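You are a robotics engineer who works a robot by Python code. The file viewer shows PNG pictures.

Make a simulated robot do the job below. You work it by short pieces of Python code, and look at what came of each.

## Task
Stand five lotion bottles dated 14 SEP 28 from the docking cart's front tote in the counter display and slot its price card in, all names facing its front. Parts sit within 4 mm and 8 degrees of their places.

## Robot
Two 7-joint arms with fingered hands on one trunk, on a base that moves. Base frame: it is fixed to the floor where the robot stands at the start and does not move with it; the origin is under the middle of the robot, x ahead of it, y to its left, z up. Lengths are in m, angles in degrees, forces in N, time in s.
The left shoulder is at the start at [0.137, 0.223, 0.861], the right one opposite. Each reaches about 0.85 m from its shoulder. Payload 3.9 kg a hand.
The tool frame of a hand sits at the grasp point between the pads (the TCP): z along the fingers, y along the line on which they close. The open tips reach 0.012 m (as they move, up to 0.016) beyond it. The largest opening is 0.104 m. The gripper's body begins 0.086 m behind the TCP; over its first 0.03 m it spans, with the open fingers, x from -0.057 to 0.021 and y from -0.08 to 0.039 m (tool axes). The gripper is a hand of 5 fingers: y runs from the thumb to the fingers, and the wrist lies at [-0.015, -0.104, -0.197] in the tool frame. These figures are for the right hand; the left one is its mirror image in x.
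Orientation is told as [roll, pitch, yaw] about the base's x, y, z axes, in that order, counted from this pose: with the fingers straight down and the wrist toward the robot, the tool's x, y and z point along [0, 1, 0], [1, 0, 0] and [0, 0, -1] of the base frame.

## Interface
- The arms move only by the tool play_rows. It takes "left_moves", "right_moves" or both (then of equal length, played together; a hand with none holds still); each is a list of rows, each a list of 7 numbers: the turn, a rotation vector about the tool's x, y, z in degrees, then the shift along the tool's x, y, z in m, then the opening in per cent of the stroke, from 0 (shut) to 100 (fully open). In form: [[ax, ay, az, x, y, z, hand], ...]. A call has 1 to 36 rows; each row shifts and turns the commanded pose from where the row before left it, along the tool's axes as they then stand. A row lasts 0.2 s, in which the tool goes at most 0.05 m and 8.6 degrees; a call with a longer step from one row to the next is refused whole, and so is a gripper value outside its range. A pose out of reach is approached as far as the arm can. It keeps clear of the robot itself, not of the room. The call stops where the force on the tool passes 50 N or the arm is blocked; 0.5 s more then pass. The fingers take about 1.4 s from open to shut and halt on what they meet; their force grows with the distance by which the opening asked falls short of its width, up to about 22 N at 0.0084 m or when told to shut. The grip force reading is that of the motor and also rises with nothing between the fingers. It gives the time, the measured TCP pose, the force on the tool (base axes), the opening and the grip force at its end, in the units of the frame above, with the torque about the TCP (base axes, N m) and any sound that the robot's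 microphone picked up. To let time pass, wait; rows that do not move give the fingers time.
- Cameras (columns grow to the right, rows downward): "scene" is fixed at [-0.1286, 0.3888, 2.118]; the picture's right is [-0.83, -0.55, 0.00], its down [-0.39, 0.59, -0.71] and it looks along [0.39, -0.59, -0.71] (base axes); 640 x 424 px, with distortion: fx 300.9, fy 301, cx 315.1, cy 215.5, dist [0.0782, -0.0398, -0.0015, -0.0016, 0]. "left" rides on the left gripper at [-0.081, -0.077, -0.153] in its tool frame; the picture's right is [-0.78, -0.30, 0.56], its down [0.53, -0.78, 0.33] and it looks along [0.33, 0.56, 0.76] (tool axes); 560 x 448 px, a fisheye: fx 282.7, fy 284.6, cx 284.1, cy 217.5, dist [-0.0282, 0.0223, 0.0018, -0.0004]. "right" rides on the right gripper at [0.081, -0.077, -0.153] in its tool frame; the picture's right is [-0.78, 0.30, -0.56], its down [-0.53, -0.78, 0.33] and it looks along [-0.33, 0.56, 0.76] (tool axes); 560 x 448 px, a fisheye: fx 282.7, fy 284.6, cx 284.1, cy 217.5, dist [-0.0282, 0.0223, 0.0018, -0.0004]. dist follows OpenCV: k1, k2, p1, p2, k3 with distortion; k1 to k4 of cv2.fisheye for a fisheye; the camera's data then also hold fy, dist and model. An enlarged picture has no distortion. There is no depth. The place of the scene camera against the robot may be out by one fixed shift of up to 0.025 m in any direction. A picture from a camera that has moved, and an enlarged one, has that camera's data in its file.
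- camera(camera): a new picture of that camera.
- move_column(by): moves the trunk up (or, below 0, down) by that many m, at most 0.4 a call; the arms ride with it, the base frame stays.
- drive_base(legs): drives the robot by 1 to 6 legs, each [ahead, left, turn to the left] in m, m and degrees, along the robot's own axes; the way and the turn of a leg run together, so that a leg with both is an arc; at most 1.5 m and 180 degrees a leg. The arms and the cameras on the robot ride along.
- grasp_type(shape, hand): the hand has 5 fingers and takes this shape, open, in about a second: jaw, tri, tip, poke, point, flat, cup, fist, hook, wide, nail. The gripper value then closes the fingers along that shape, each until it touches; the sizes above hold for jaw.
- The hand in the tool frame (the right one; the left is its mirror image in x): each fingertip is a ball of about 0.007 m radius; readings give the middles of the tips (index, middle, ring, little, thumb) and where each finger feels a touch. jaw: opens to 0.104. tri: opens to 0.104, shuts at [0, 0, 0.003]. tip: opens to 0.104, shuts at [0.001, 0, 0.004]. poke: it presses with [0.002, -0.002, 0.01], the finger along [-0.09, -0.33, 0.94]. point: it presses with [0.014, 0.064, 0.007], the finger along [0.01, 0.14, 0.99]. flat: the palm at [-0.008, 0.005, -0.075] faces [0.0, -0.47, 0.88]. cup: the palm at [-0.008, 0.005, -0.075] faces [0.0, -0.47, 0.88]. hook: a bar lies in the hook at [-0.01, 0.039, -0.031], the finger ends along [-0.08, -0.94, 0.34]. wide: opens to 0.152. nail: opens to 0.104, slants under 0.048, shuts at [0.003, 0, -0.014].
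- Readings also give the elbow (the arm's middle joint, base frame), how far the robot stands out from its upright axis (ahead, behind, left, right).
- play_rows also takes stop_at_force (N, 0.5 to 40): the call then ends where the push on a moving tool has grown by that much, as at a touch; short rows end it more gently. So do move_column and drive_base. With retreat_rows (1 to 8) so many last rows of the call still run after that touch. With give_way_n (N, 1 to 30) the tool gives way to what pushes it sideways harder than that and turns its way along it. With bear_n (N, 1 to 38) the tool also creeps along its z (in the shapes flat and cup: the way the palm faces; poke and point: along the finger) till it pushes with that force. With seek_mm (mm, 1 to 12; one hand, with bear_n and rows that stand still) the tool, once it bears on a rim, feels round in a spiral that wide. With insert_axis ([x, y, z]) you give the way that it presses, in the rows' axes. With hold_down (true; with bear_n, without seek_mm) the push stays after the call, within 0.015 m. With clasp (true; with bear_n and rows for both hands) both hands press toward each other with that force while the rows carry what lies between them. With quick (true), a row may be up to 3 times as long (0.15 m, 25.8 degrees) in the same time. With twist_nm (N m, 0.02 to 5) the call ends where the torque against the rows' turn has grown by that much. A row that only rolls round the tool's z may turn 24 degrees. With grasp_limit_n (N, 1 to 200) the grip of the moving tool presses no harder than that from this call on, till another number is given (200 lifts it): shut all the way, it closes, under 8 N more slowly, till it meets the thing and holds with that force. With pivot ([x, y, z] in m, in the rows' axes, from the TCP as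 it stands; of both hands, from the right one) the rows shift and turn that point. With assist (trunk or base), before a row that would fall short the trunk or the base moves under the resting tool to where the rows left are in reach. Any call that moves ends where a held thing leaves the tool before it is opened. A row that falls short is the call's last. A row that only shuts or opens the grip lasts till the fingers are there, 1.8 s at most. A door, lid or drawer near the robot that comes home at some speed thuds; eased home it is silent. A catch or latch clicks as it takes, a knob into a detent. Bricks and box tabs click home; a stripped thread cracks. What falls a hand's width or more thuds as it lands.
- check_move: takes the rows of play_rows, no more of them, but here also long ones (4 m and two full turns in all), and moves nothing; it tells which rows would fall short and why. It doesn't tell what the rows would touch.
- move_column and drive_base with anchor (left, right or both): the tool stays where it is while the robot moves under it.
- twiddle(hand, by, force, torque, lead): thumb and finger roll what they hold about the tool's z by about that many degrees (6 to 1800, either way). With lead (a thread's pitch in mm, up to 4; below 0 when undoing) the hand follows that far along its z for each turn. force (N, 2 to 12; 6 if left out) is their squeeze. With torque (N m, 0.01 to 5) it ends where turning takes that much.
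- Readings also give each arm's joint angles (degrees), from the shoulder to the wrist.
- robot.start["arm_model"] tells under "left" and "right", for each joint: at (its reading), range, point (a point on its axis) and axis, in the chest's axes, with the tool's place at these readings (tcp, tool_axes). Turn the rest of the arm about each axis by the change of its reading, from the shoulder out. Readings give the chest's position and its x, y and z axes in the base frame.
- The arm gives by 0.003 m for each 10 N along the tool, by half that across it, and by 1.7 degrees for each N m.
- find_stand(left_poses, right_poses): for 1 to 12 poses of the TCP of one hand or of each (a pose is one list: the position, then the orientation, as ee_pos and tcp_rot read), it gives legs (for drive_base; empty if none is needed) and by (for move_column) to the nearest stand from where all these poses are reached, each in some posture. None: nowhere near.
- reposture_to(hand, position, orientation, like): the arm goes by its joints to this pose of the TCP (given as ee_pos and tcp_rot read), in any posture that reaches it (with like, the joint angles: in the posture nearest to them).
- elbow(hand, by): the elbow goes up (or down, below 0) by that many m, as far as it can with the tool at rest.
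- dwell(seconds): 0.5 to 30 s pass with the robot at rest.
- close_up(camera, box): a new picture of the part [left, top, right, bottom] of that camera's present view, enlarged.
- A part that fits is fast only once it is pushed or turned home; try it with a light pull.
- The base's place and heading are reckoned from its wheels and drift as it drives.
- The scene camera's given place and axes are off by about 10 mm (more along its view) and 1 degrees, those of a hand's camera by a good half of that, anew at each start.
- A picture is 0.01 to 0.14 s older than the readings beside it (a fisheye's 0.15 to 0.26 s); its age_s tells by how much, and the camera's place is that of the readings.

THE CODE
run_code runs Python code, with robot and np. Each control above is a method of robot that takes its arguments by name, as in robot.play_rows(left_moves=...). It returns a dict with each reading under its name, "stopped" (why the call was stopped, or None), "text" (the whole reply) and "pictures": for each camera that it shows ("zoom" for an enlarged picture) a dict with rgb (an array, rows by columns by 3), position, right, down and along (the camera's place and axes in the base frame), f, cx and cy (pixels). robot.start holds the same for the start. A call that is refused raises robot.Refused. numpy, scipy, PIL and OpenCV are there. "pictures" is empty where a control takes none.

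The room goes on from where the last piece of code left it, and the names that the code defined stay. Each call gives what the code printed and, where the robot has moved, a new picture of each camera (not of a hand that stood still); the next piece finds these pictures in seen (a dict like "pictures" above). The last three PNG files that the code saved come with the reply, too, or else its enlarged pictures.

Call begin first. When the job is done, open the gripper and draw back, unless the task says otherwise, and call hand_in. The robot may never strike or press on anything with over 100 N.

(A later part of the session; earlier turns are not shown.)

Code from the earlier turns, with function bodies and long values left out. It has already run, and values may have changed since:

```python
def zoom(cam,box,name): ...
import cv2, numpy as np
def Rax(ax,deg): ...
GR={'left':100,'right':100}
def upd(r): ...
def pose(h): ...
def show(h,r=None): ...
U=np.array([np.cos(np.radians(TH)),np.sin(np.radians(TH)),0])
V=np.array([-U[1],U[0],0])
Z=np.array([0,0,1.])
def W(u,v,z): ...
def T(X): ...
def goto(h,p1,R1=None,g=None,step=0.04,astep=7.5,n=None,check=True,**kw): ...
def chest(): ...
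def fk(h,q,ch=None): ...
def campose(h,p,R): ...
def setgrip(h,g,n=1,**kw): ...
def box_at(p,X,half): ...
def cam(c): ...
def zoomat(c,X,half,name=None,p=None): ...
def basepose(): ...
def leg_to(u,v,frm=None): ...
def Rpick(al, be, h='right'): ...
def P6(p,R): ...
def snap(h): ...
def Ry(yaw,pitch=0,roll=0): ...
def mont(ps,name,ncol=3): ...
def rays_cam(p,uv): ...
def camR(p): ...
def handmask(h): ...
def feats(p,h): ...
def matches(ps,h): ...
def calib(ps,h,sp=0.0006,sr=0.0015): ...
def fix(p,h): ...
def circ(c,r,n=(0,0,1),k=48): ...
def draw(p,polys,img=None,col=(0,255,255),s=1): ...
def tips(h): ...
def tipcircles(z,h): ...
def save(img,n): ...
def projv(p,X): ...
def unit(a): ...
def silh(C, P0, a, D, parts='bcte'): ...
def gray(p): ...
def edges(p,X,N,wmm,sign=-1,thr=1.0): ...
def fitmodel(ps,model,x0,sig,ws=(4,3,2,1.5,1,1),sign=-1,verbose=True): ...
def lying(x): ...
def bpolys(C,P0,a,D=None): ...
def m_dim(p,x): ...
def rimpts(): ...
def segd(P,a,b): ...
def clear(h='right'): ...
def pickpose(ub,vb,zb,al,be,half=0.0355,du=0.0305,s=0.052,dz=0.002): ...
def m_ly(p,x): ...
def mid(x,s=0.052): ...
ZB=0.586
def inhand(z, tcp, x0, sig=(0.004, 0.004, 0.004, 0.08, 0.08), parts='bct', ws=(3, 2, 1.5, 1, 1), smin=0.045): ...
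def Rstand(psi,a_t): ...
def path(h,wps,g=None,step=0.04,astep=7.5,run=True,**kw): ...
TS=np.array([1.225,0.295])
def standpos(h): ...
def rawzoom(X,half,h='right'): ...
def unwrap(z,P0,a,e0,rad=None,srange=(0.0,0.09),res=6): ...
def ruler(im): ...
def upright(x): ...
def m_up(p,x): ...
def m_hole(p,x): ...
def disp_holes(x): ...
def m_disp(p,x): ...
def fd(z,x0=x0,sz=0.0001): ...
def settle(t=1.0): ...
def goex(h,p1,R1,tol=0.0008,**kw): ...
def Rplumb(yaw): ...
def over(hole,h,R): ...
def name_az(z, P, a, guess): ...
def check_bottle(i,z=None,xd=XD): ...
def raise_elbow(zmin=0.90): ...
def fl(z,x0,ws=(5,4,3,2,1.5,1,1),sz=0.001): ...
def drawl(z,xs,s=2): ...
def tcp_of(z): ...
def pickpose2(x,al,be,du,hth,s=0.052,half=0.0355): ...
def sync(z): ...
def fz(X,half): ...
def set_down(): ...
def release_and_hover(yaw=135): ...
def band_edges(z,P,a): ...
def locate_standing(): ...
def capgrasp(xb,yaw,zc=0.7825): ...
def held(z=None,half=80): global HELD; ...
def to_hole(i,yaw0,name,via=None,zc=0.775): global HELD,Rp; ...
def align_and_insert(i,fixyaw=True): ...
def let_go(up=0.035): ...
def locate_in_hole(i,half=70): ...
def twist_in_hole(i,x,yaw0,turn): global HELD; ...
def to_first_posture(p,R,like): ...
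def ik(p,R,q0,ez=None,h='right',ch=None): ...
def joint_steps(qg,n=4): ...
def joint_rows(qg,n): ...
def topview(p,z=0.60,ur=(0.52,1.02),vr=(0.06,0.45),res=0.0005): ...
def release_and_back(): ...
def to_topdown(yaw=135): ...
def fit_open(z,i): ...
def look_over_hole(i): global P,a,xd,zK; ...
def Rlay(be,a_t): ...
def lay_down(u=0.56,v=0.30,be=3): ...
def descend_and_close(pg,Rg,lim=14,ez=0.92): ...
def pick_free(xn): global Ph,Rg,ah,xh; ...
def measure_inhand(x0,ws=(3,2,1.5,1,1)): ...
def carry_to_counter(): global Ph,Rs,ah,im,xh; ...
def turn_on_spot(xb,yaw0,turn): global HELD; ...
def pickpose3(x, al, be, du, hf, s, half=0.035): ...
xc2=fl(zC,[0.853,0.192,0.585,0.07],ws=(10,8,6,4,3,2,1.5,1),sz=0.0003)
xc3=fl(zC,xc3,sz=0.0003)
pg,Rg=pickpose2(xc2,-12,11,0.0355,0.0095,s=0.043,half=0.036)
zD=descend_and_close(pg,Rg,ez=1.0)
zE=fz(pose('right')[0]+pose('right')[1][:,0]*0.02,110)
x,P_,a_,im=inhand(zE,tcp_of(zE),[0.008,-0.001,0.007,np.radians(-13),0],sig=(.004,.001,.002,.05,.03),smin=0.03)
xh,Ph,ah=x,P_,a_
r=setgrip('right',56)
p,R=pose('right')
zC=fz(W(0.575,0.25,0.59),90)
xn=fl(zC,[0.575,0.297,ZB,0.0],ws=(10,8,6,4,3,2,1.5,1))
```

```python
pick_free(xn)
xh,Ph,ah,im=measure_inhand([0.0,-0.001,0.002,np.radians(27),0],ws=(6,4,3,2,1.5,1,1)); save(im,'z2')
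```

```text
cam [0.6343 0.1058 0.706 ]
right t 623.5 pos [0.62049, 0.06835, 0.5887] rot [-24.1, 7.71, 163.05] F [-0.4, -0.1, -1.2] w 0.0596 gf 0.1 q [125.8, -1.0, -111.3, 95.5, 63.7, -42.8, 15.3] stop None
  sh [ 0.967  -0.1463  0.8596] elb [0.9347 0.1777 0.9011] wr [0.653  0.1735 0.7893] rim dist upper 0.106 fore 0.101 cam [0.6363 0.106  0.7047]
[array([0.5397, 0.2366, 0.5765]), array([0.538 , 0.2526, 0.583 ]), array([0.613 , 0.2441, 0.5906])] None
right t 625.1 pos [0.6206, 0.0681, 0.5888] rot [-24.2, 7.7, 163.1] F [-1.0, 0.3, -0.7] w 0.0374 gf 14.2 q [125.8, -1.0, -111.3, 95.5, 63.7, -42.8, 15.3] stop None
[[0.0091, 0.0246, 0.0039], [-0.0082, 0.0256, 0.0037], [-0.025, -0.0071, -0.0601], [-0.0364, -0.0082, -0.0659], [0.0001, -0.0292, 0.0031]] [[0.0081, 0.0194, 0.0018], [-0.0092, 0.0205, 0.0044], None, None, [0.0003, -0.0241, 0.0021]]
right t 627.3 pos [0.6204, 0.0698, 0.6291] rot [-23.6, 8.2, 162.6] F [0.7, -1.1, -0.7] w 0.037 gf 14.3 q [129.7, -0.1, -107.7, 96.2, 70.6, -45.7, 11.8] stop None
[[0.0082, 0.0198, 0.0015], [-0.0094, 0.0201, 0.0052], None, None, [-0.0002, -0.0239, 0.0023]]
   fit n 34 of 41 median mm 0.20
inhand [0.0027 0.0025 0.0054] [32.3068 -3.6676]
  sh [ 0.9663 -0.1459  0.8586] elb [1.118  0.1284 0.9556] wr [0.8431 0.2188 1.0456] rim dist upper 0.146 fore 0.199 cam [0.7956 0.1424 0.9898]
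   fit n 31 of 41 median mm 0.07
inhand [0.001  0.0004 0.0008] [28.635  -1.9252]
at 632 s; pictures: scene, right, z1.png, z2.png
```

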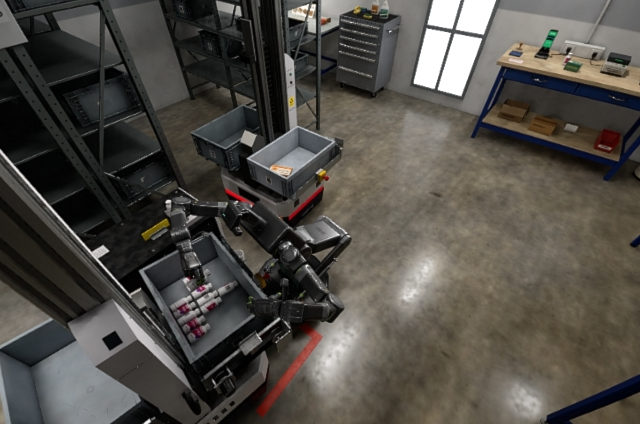

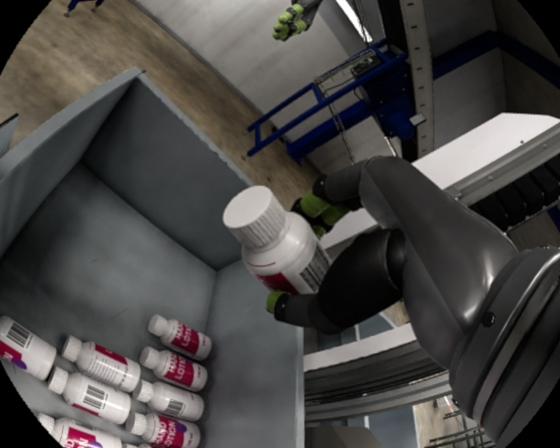

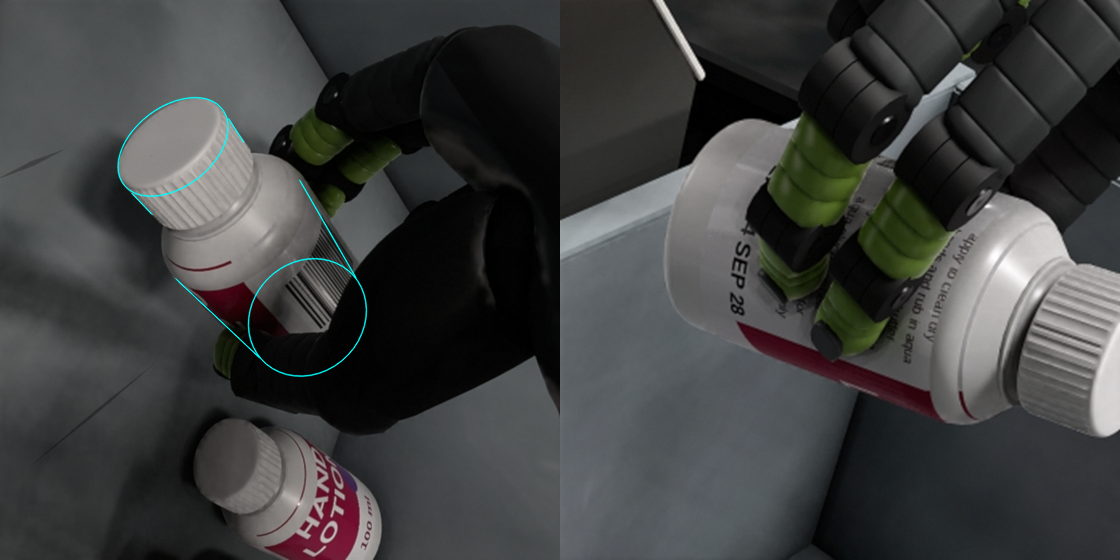

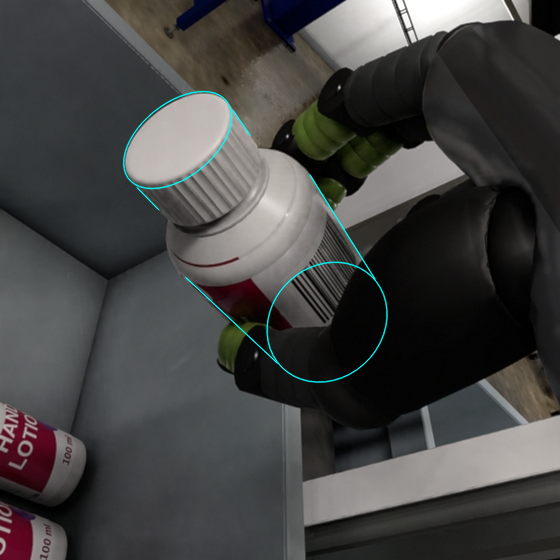

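```python
carry_to_counter()
z2=zoom('scene',[130,170,250,280],'z2')
```

```text
rows 33
right t 640.1 pos [1.2579, -0.0691, 0.8506] rot [61.4, 2.0, -23.0] F [-0.6, -0.2, -0.7] w 0.0363 gf 13.9 q [130.0, 87.0, -86.2, 128.3, 34.1, -95.3, 152.2] stop None
  sh [ 0.9684 -0.1459  0.8595] elb [ 1.2935 -0.1023  0.8691] wr [1.1034 0.1234 0.9385] rim dist upper 0.210 fore 0.181 cam [1.1431 0.2062 0.9976]
   fit n 40 of 41 median mm 0.04
inhand [ 0.0003 -0.0019 -0.0014] [29.7326  0.6484]
right t 641.9 pos [1.2604, -0.068, 0.761] rot [60.0, -0.5, -21.1] F [0.7, 0.4, -0.5] w 0.0363 gf 14.4 q [118.1, 89.4, -93.1, 129.9, 21.6, -87.1, 161.2] stop None
  sh [ 0.9684 -0.1459  0.8596] elb [ 1.2951 -0.1147  0.8589] wr [1.1081 0.1237 0.8496] rim dist upper 0.211 fore 0.113 cam [1.142  0.2093 0.907 ]
   fit n 34 of 41 median mm 0.03
inhand [ 0.0003 -0.0021 -0.0016] [29.5552  0.9069]
at 642 s; pictures: scene, right, z1.png, z2.png
```

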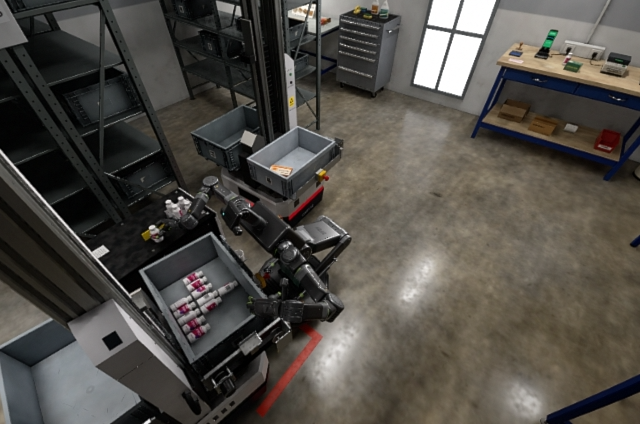

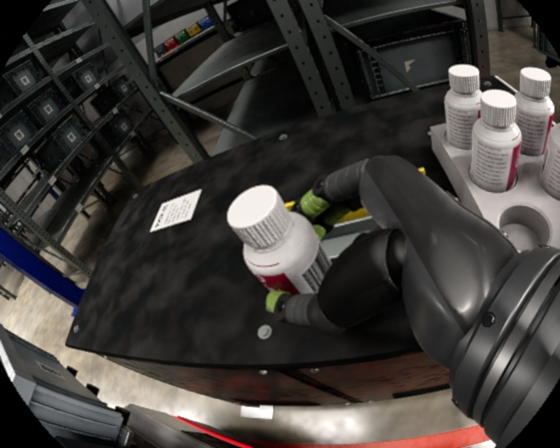

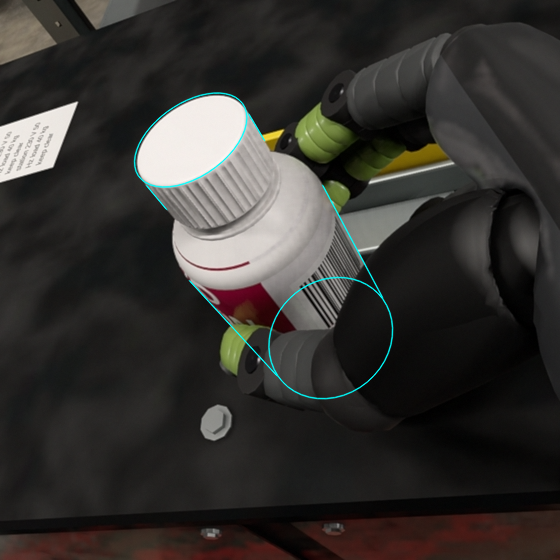

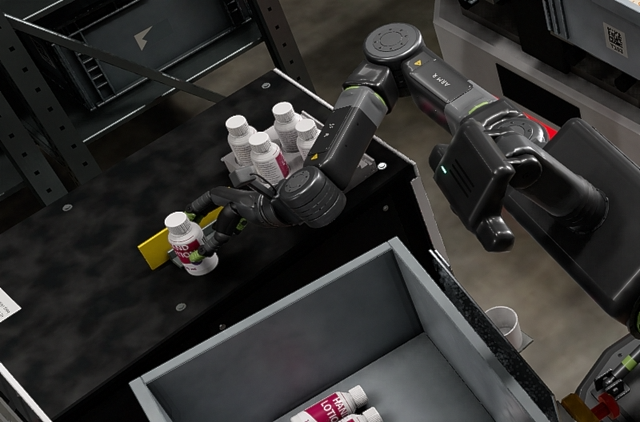

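```python
set_down()
b=T(pose('right')[0]+pose('right')[1]@Ph); assert b[2]<0.682
release_and_back(); to_topdown(110); xb=locate_standing()
```

```text
STOPPED stopped in row 9 (right hand): the force on the tool changed by as much as was asked; the commanded pose now lies on the row's line, as far along as the tool got
right t 645.8 pos [1.2591, -0.067, 0.7271] rot [60.6, -1.2, -21.1] F [1.5, -0.8, 0.3] w 0.0363 gf 14.2 q [113.0, 88.5, -96.0, 129.3, 15.3, -85.6, 167.1] stop None
base [1.2238 0.2945 0.6761] [-0.0053 -0.0023  1.    ] [[0.0073, 0.02, 0.0017], [-0.0085, 0.0201, 0.0057], None, None, [-0.0005, -0.0239, 0.0016]]
  sh [ 0.9682 -0.146   0.8596] elb [ 1.2944 -0.1099  0.8556] wr [1.1063 0.1237 0.8123] rim dist upper 0.210 fore 0.093 cam [1.1386 0.2085 0.8711]
None
right t 649.9 pos [1.25, -0.0924, 0.8784] rot [60.2, -1.1, -21.1] F [-0.9, 0.1, 0.6] w 0.0709 gf 0.0 q [125.7, 89.7, -74.9, 131.3, 37.3, -97.6, 144.6] stop None
[1.2126 0.2598 0.8708] [1.2243 0.2726 0.9266]
right t 657.2 pos [1.2416, -0.0845, 0.887] rot [-3.1, -0.8, 108.7] F [0.0, 0.4, 0.0] w 0.0501 gf 0.2 q [133.2, 76.3, -66.2, 80.3, 102.6, -94.1, -25.1] stop None
right t 659.1 pos [1.2604, -0.0665, 0.8357] rot [0.3, -0.1, 93.6] F [-0.9, 1.1, 0.1] w 0.0501 gf 0.1 q [126.6, 79.2, -68.7, 84.0, 97.2, -84.3, -12.1] stop None
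  sh [ 0.9687 -0.1475  0.8603] elb [ 1.285  -0.0625  0.8806] wr [1.2771 0.1985 1.0344] rim dist upper 0.203 fore 0.302 cam [1.1783 0.1961 0.989 ]
   fit n 39 of 41 median mm 0.03
[ 1.2271  0.2969  0.6786  0.001  -0.0006] [('right', np.float64(-154.75), np.float64(122.75))]
at 659 s; pictures: scene, right, z1.png, z2.png
```

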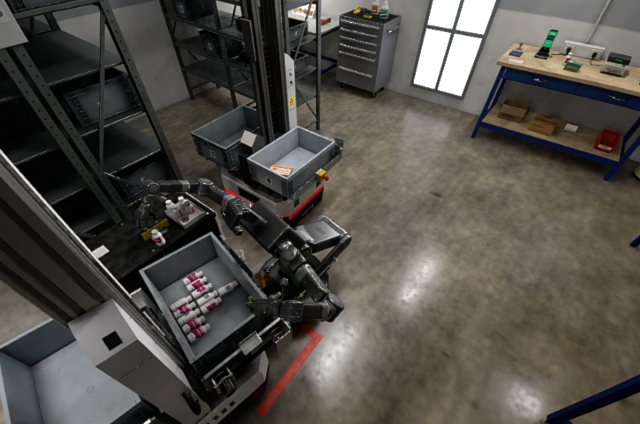

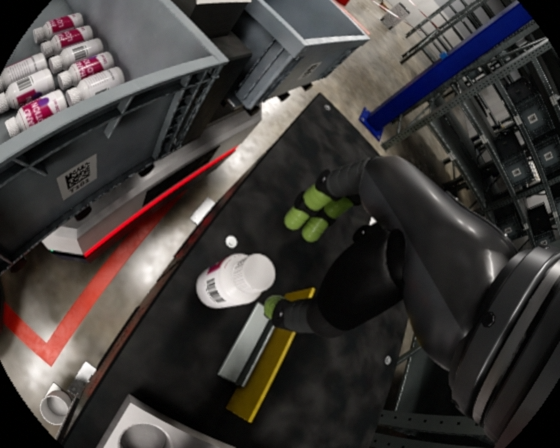

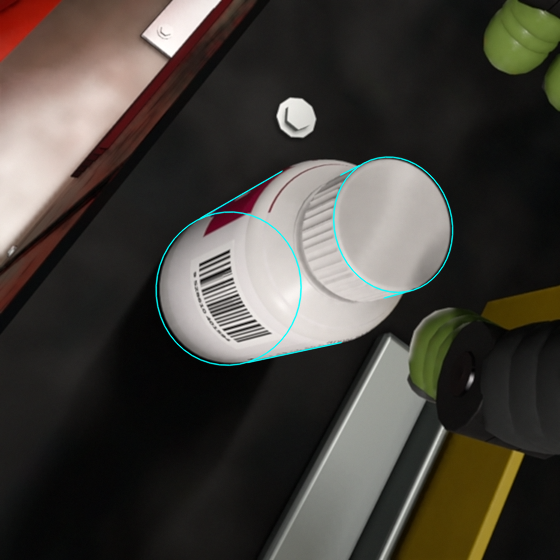

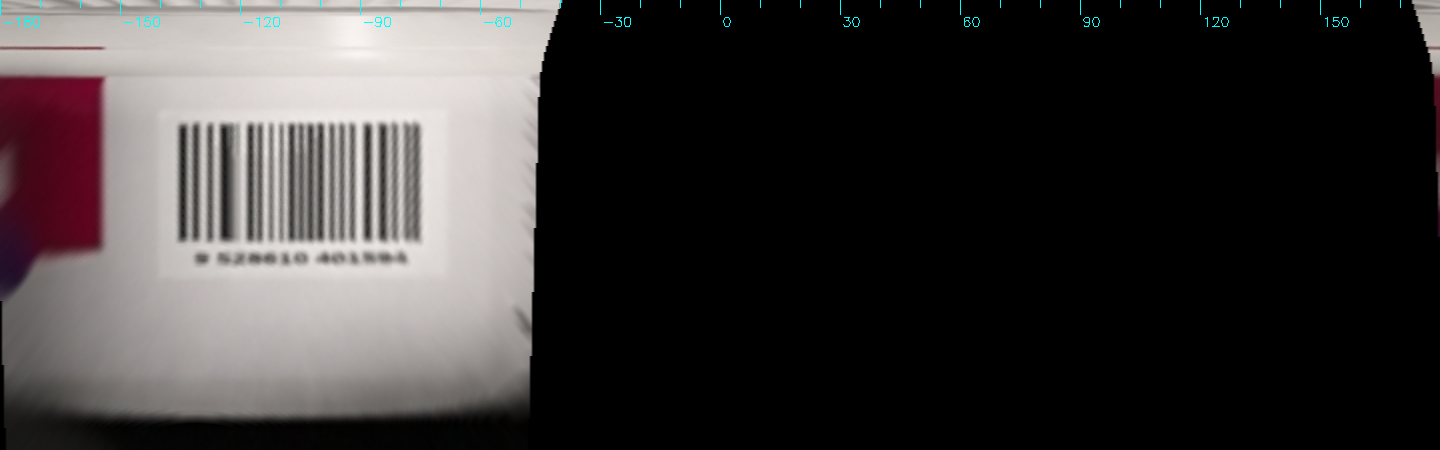

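```python
turn_on_spot(xb,135,-102)
goto('right',W(TS[0],TS[1],0.835),Ry(135),g=48); settle(); show('right'); xb=locate_standing()
```

```text
fit n 41 of 41 median mm 0.15
[1.2263 0.2981 0.6779 0.0014 0.    ] []
right t 664.1 pos [1.2605, -0.0637, 0.7822] rot [-0.2, 0.1, 118.4] F [0.1, 0.1, -0.3] w 0.0501 gf 0.1 q [119.0, 77.1, -69.7, 74.7, 110.4, -84.9, -43.2] stop None
[1.2262 0.2991 0.7822]
right t 665.9 pos [1.2624, -0.0632, 0.7818] rot [-0.2, 0.1, 118.5] F [0.3, -0.1, 0.2] w 0.0212 gf 9.1 q [119.0, 77.0, -69.7, 74.7, 110.4, -84.9, -43.2] stop None
[[0.0093, 0.0173, 0.0039], [-0.0088, 0.0152, 0.004], [-0.0245, -0.0076, -0.0578], [-0.0365, -0.0086, -0.0647], [-0.0002, -0.0207, 0.0033]] [[0.0075, 0.0138, 0.0034], [-0.0057, 0.0106, 0.0044], None, None, [0.0018, -0.0159, 0.0032]]
   fit n 48 of 50 median mm 0.10
held: cap rel tool [ 0.0016 -0.0016  0.0028] base [1.2269 0.3001 0.6938] tilt deg [-0.203  -2.5102] []
   fit n 47 of 50 median mm 0.12
held: cap rel tool [ 0.0018 -0.0021  0.0023] base [1.2264 0.2959 0.6933] tilt deg [-0.3725  0.301 ] []
right t 672.6 pos [1.26195, -0.06729, 0.79549] rot [1.97, 1.39, 16.44] F [0.4, -1.1, -1.6] w 0.0191 gf 12.2 q [125.4, 74.0, -75.6, 100.5, 60.0, -103.9, 75.6] stop None
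  sh [ 0.9681 -0.1492  0.8629] elb [ 1.2749 -0.0349  0.8841] wr [1.1543 0.2185 0.9984] rim dist upper 0.196 fore 0.252 cam [1.1259 0.3196 0.953 ]
STOPPED stopped in row 7 (right hand): the force on the tool changed by as much as was asked; the commanded pose now lies on the row's line, as far along as the tool got
right t 675.8 pos [1.2604, -0.0692, 0.7826] rot [2.3, 1.5, 16.3] F [-0.1, 0.1, 0.0] w 0.0183 gf 12.1 q [123.4, 75.3, -75.7, 101.9, 59.9, -102.0, 76.9] stop None
base [1.225  0.294  0.6804]
touch None
right t 683.2 pos [1.2596, -0.0667, 0.8339] rot [-0.2, 0.1, 118.4] F [-0.6, -0.2, -0.3] w 0.0487 gf 0.1 q [123.2, 73.8, -65.0, 71.4, 107.5, -92.7, -40.3] stop None
   fit n 41 of 41 median mm 0.05
[1.2233 0.296  0.6789 0.0013 0.0002] [('left', np.float64(-60.75), np.float64(21.75))]
at 683 s; pictures: scene, right, z1.png, z2.png
```

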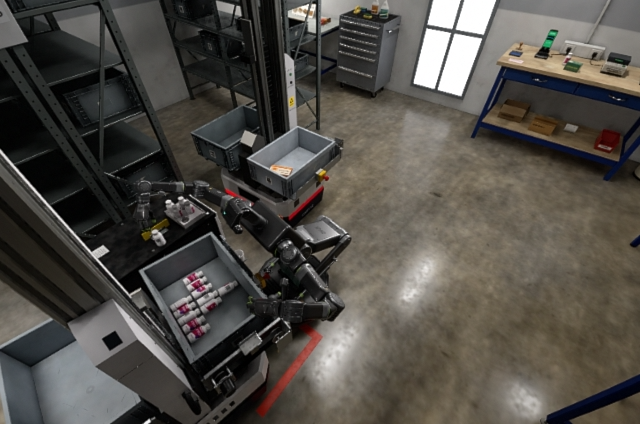

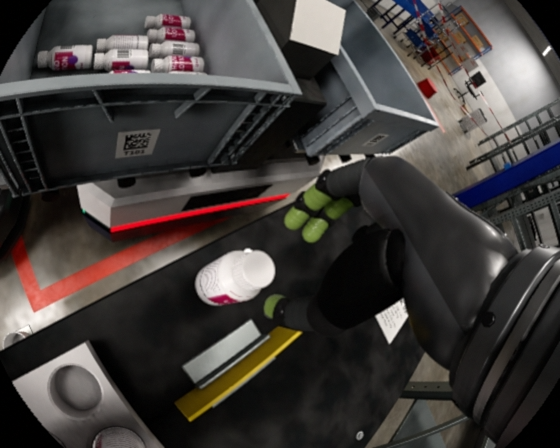

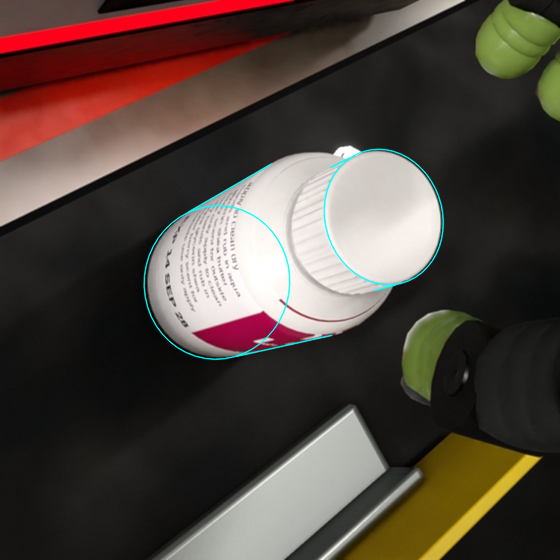

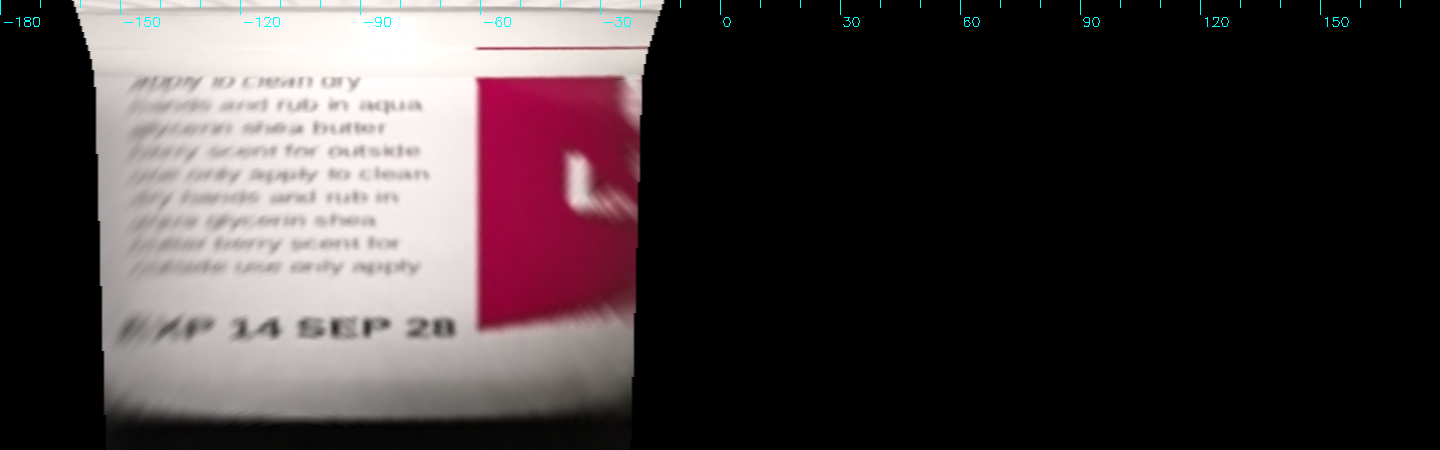

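```python
capgrasp(xb,135)
to_hole(0,135,21.75,zc=0.805)
```

```text
right t 686.2 pos [1.258, -0.0645, 0.7846] rot [-0.2, 0.0, 118.4] F [0.2, -0.4, 0.7] w 0.0486 gf 0.1 q [115.7, 77.1, -65.8, 75.8, 109.5, -85.1, -42.2] stop None
[1.224  0.2976 0.7846]
right t 688.0 pos [1.258, -0.0645, 0.7844] rot [-0.2, 0.0, 118.4] F [0.3, 0.6, -0.5] w 0.0233 gf 8.5 q [115.7, 77.1, -65.8, 75.8, 109.5, -85.1, -42.2] stop None
[[0.0091, 0.0204, 0.0044], [-0.0084, 0.0171, 0.0045], [-0.0247, -0.0074, -0.0598], [-0.0358, -0.007, -0.0653], [0.0002, -0.0196, 0.003]] [[0.0061, 0.0145, 0.0036], [-0.0051, 0.0134, 0.0039], None, None, [0.0006, -0.014, 0.0027]]
right t 690.7 pos [1.2574, -0.064, 0.8334] rot [-0.2, 0.0, 118.4] F [-0.4, 0.4, -1.0] w 0.0221 gf 12.0 q [123.0, 73.4, -64.5, 71.3, 107.2, -92.8, -40.0] stop None
   fit n 48 of 50 median mm 0.08
held: cap rel tool [ 0.0021 -0.0006  0.0036] base [1.2252 0.2987 0.7296] tilt deg [-1.9937 -2.2652] [('left', np.float64(-61.25), np.float64(21.25))]
rows 21
right t 700.9 pos [1.2598, -0.2559, 0.8308] rot [2.7, 0.4, 18.4] F [-1.1, 0.3, -1.1] w 0.0221 gf 12.0 q [94.6, 112.5, -42.1, 121.6, 78.5, -93.1, 67.1] stop None
  sh [ 0.9694 -0.1518  0.8687] elb [ 1.2794 -0.2441  0.924 ] wr [1.2109 0.0322 1.0281] rim dist upper 0.226 fore 0.315 cam [1.176  0.1315 0.988 ]
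   fit n 44 of 50 median mm 0.15
held: cap rel tool [ 0.002  -0.0011  0.0033] base [1.2797 0.1165 0.7267] tilt deg [-0.603  -0.1964] [('left', np.float64(-161.25), np.float64(-78.75))]
   fit n 20 of 20 median mm 0.06
[ 1.344   0.1279  0.713  11.6503  0.066   0.066   0.0242] base-hole [0.0004 0.0019 0.0137]
at 701 s; pictures: scene, right, z1.png, z2.png
```

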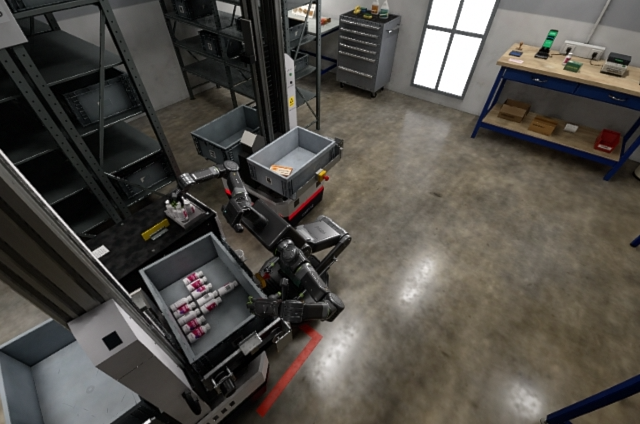

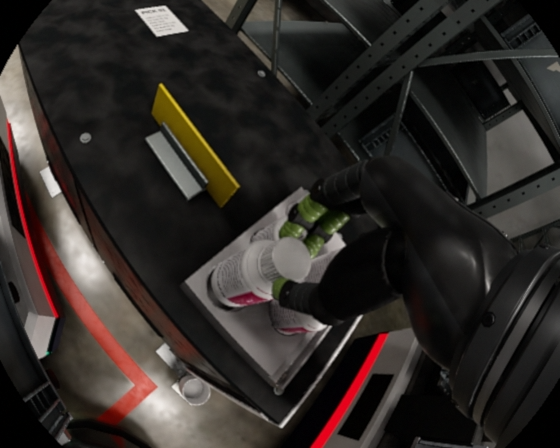

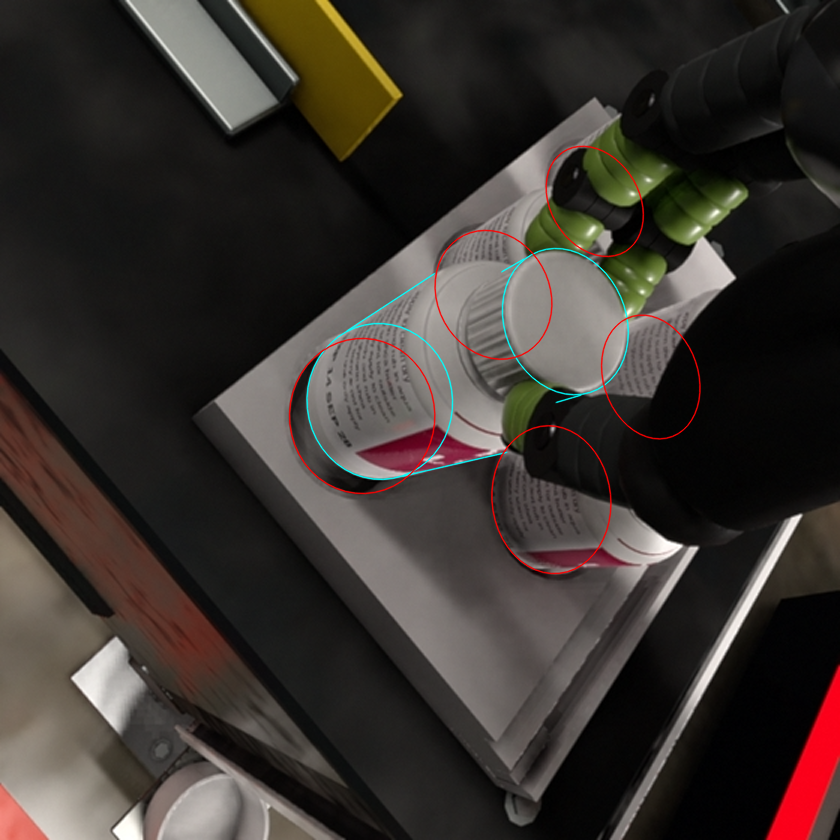

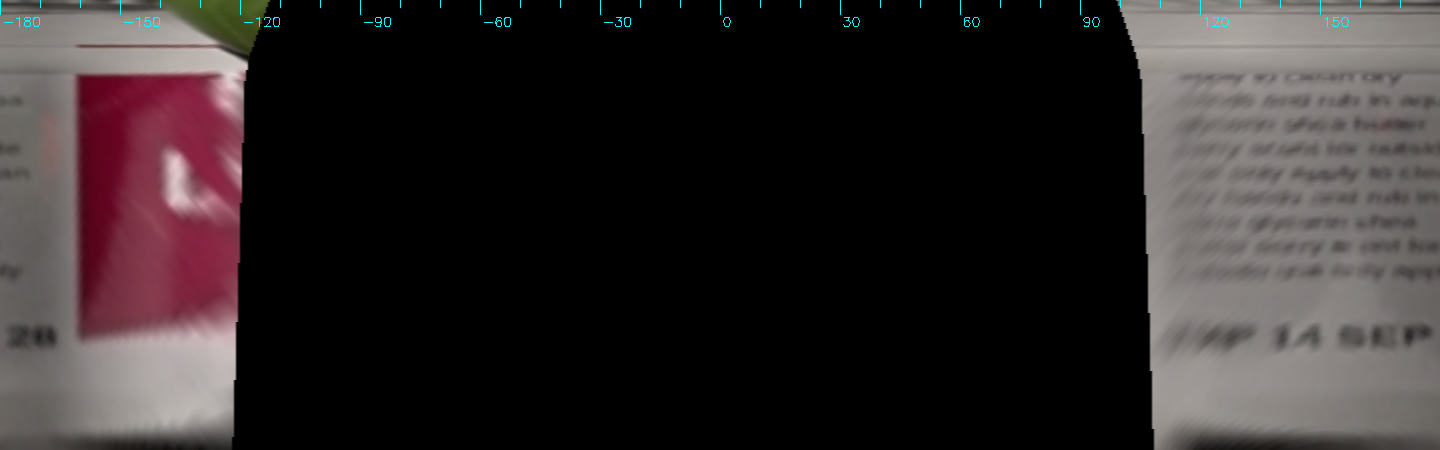

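```python
ok=align_and_insert(0); print(ok)
if ok:
    let_go(0.06); FILLED=[0,1,2,3,4]
    path('right',[(W(1.32,0.05,0.88),Ry(60,-10)),(W(1.40,-0.02,0.86),Ry(95,-25))]); settle(); show('right'); clear()
    zF1=fz(W(1.35,0.05,0.73),110); save(cv2.resize(zF1['rgb'],None,fx=2,fy=2,interpolation=cv2.INTER_CUBIC),'z1')
    zS=fz(W(1.37,0.0,0.70),90); save(cv2.resize(zS['rgb'],None,fx=2,fy=2,interpolation=cv2.INTER_CUBIC),'z2')
```

```text
fit n 45 of 50 median mm 0.15
held: cap rel tool [ 0.0025 -0.0011  0.0031] base [1.2785 0.1172 0.7226] tilt deg [ 0.6816 -1.2562] [('left', np.float64(-161.25), np.float64(-78.75))]
   fit n 18 of 20 median mm 0.08
[ 1.3449  0.1284  0.713  11.6502  0.066   0.066   0.0242] base-hole [-0.0017  0.0022  0.0096]
   fit n 44 of 50 median mm 0.13
held: cap rel tool [ 0.0026 -0.0012  0.003 ] base [1.2791 0.1155 0.7217] tilt deg [ 0.044  -0.2167] [('left', np.float64(-160.75), np.float64(-78.25))]
   fit n 20 of 21 median mm 0.06
[ 1.3438  0.1283  0.713  11.6502  0.066   0.066   0.0242] base-hole [-0.0001  0.0005  0.0087]
STOPPED stopped in row 12 (right hand): the force on the tool changed by as much as was asked; the commanded pose now lies on the row's line, as far along as the tool got
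right t 708.6 pos [1.2607, -0.2588, 0.7918] rot [1.6, 1.2, 19.4] F [-1.1, -0.6, -0.1] w 0.0229 gf 12.0 q [93.9, 115.2, -49.6, 124.4, 76.4, -86.1, 68.3] stop None
base [1.279  0.1155 0.6894]
True
touch [None, [-0.013, 0.0494, -0.006], None, None, None]
rows 10
right t 715.5 pos [1.3351, -0.417, 0.8597] rot [-0.1, -25.1, 78.4] F [1.3, -0.6, 0.0] w 0.0465 gf 0.2 q [135.8, 130.8, -64.5, 88.6, 119.2, -84.2, -39.9] stop None
  sh [ 0.9694 -0.1516  0.8683] elb [ 1.2337 -0.3369  0.8088] wr [ 1.4292 -0.1987  0.9946] rim dist upper 0.226 fore 0.447 cam [ 1.3294 -0.1593  0.9655]
at 716 s; pictures: scene, right, z3.png, z1.png, z2.png
```

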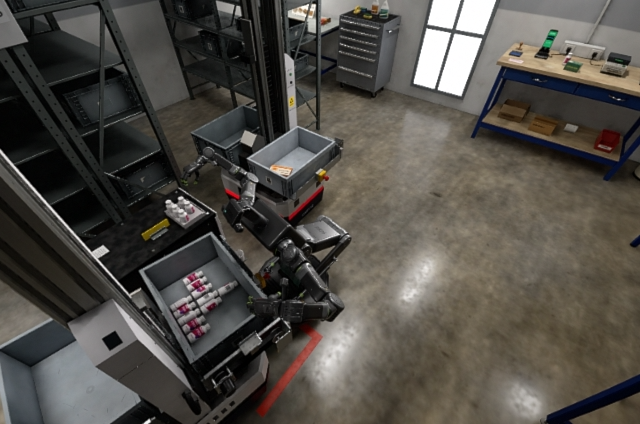

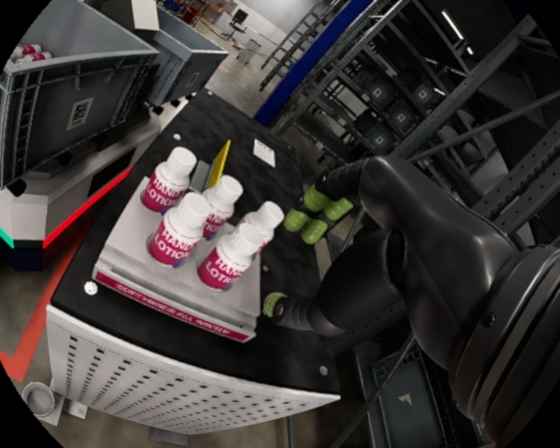

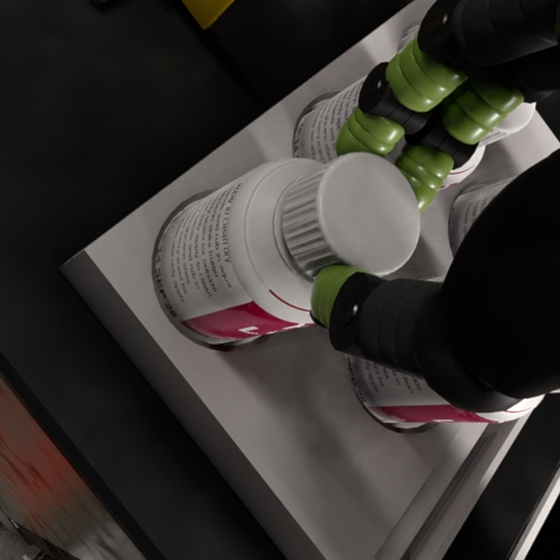

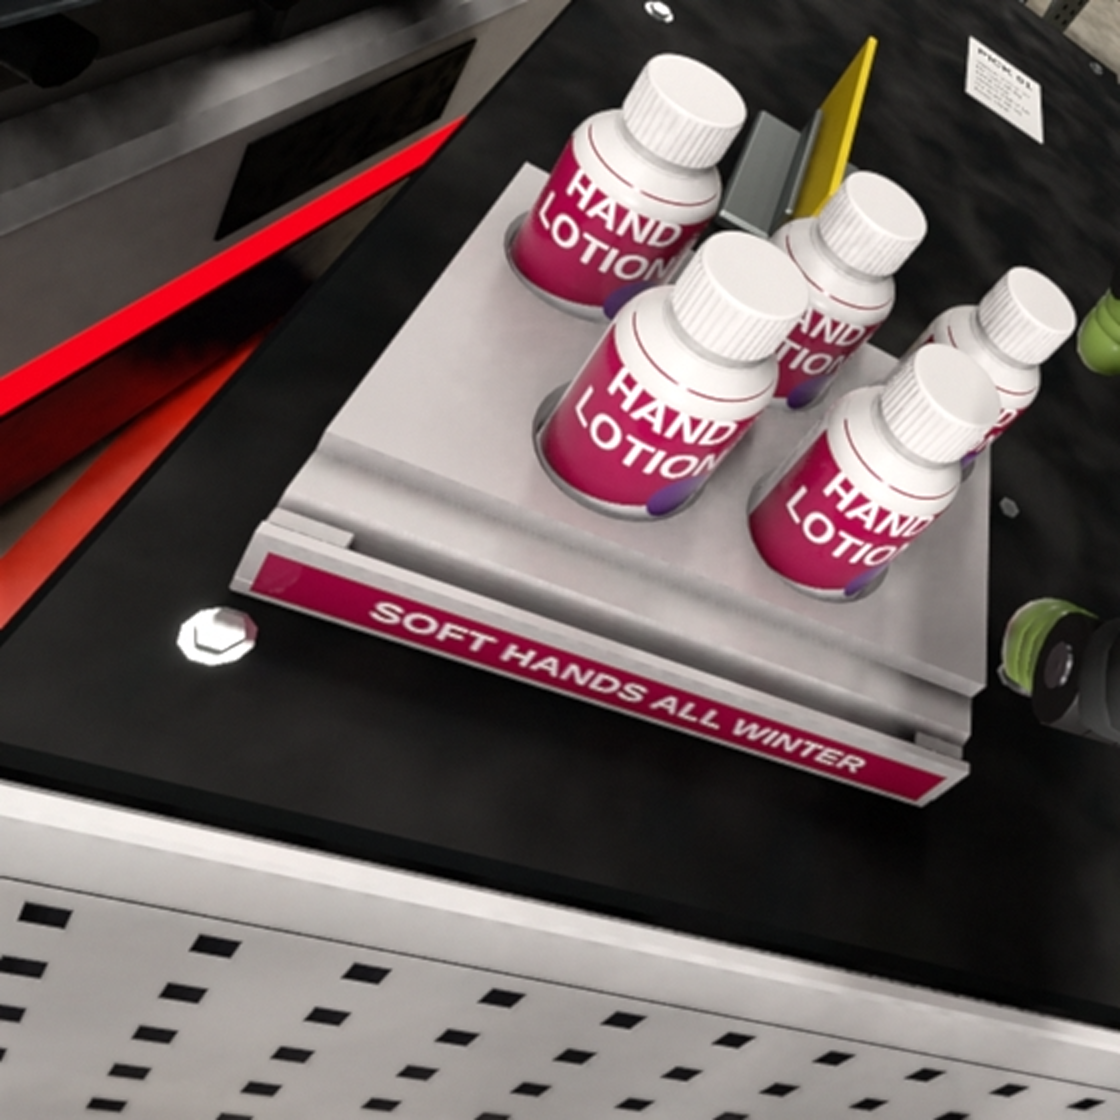

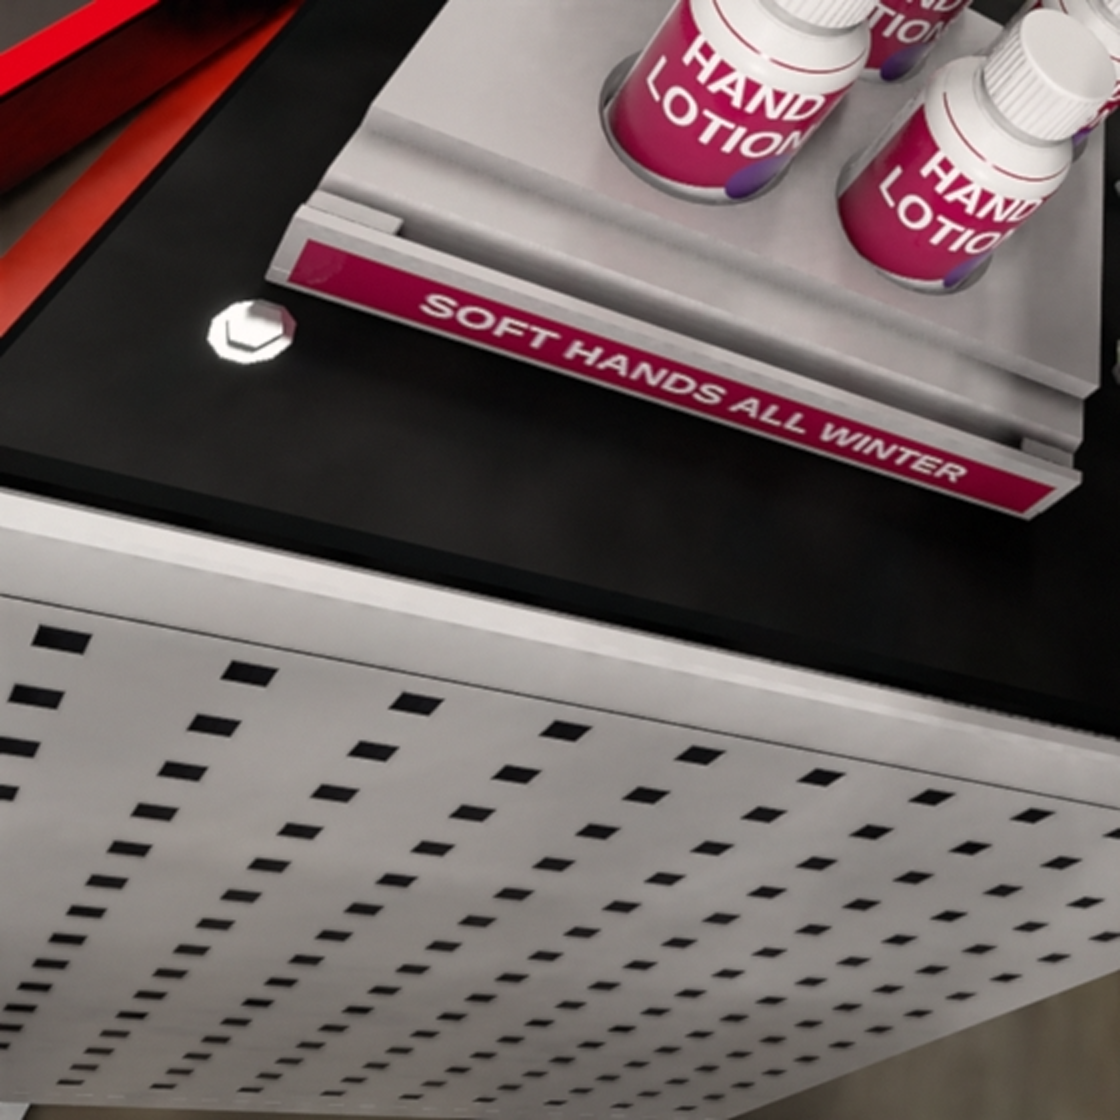

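```python
A_=U*np.cos(np.radians(11.65))+V*np.sin(np.radians(11.65)); B_=np.cross(Z,A_); C0=W(1.3443,0.1285,0)
def Dp(a,b,z): return C0+A_*a+B_*b+Z*z
def Dc(X): X=np.array(X)-C0; return np.array([X@A_,X@B_,X[2]])
SV=[]
goto('right',Dp(0.081,-0.04,0.845),Ry(101.65,0)); settle(); show('right'); clear(); print(Dc(campose('right',*pose('right'))))
SV.append([fz(Dp(-0.07,-0.115,0.70),45),fz(Dp(0.07,-0.115,0.70),45)])
goto('right',Dp(-0.08,-0.115,0.84),Ry(50,-20)); settle(); show('right'); clear(); print(Dc(campose('right',*pose('right'))))
SV.append([fz(Dp(-0.085,-0.115,0.695),45),fz(Dp(0.07,-0.115,0.70),45)])
mont([cv2.resize(z['rgb'],None,fx=1.5,fy=1.5,interpolation=cv2.INTER_CUBIC) for s in SV for z in s],'z1',2)
```

```text
right t 717.8 pos [1.4021, -0.3091, 0.8454] rot [-0.1, -0.2, 84.8] F [0.2, -0.7, -0.4] w 0.0465 gf 0.0 q [115.4, 100.5, -52.1, 65.8, 100.7, -96.4, -39.8] stop None
  sh [ 0.9684 -0.1516  0.8702] elb [ 1.2943 -0.1879  0.8829] wr [1.4682 0.0001 1.045 ] rim dist upper 0.226 fore 0.381 cam [1.3676 0.0123 0.998 ]
[-0.0006 -0.1185  0.998 ]
right t 721.1 pos [1.2348, -0.3678, 0.839] rot [-0.3, -20.2, 33.7] F [0.5, 0.0, 0.3] w 0.0465 gf 0.0 q [130.5, 141.9, -60.5, 139.7, 77.7, -77.4, 35.8] stop None
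  sh [ 0.9694 -0.1541  0.8696] elb [ 1.1909 -0.3905  0.8172] wr [ 1.1949 -0.1409  0.9892] rim dist upper 0.228 fore 0.337 cam [ 1.1457 -0.0436  0.9556]
[-0.2293 -0.1284  0.9556]
at 721 s; pictures: scene, right, z1.png
```

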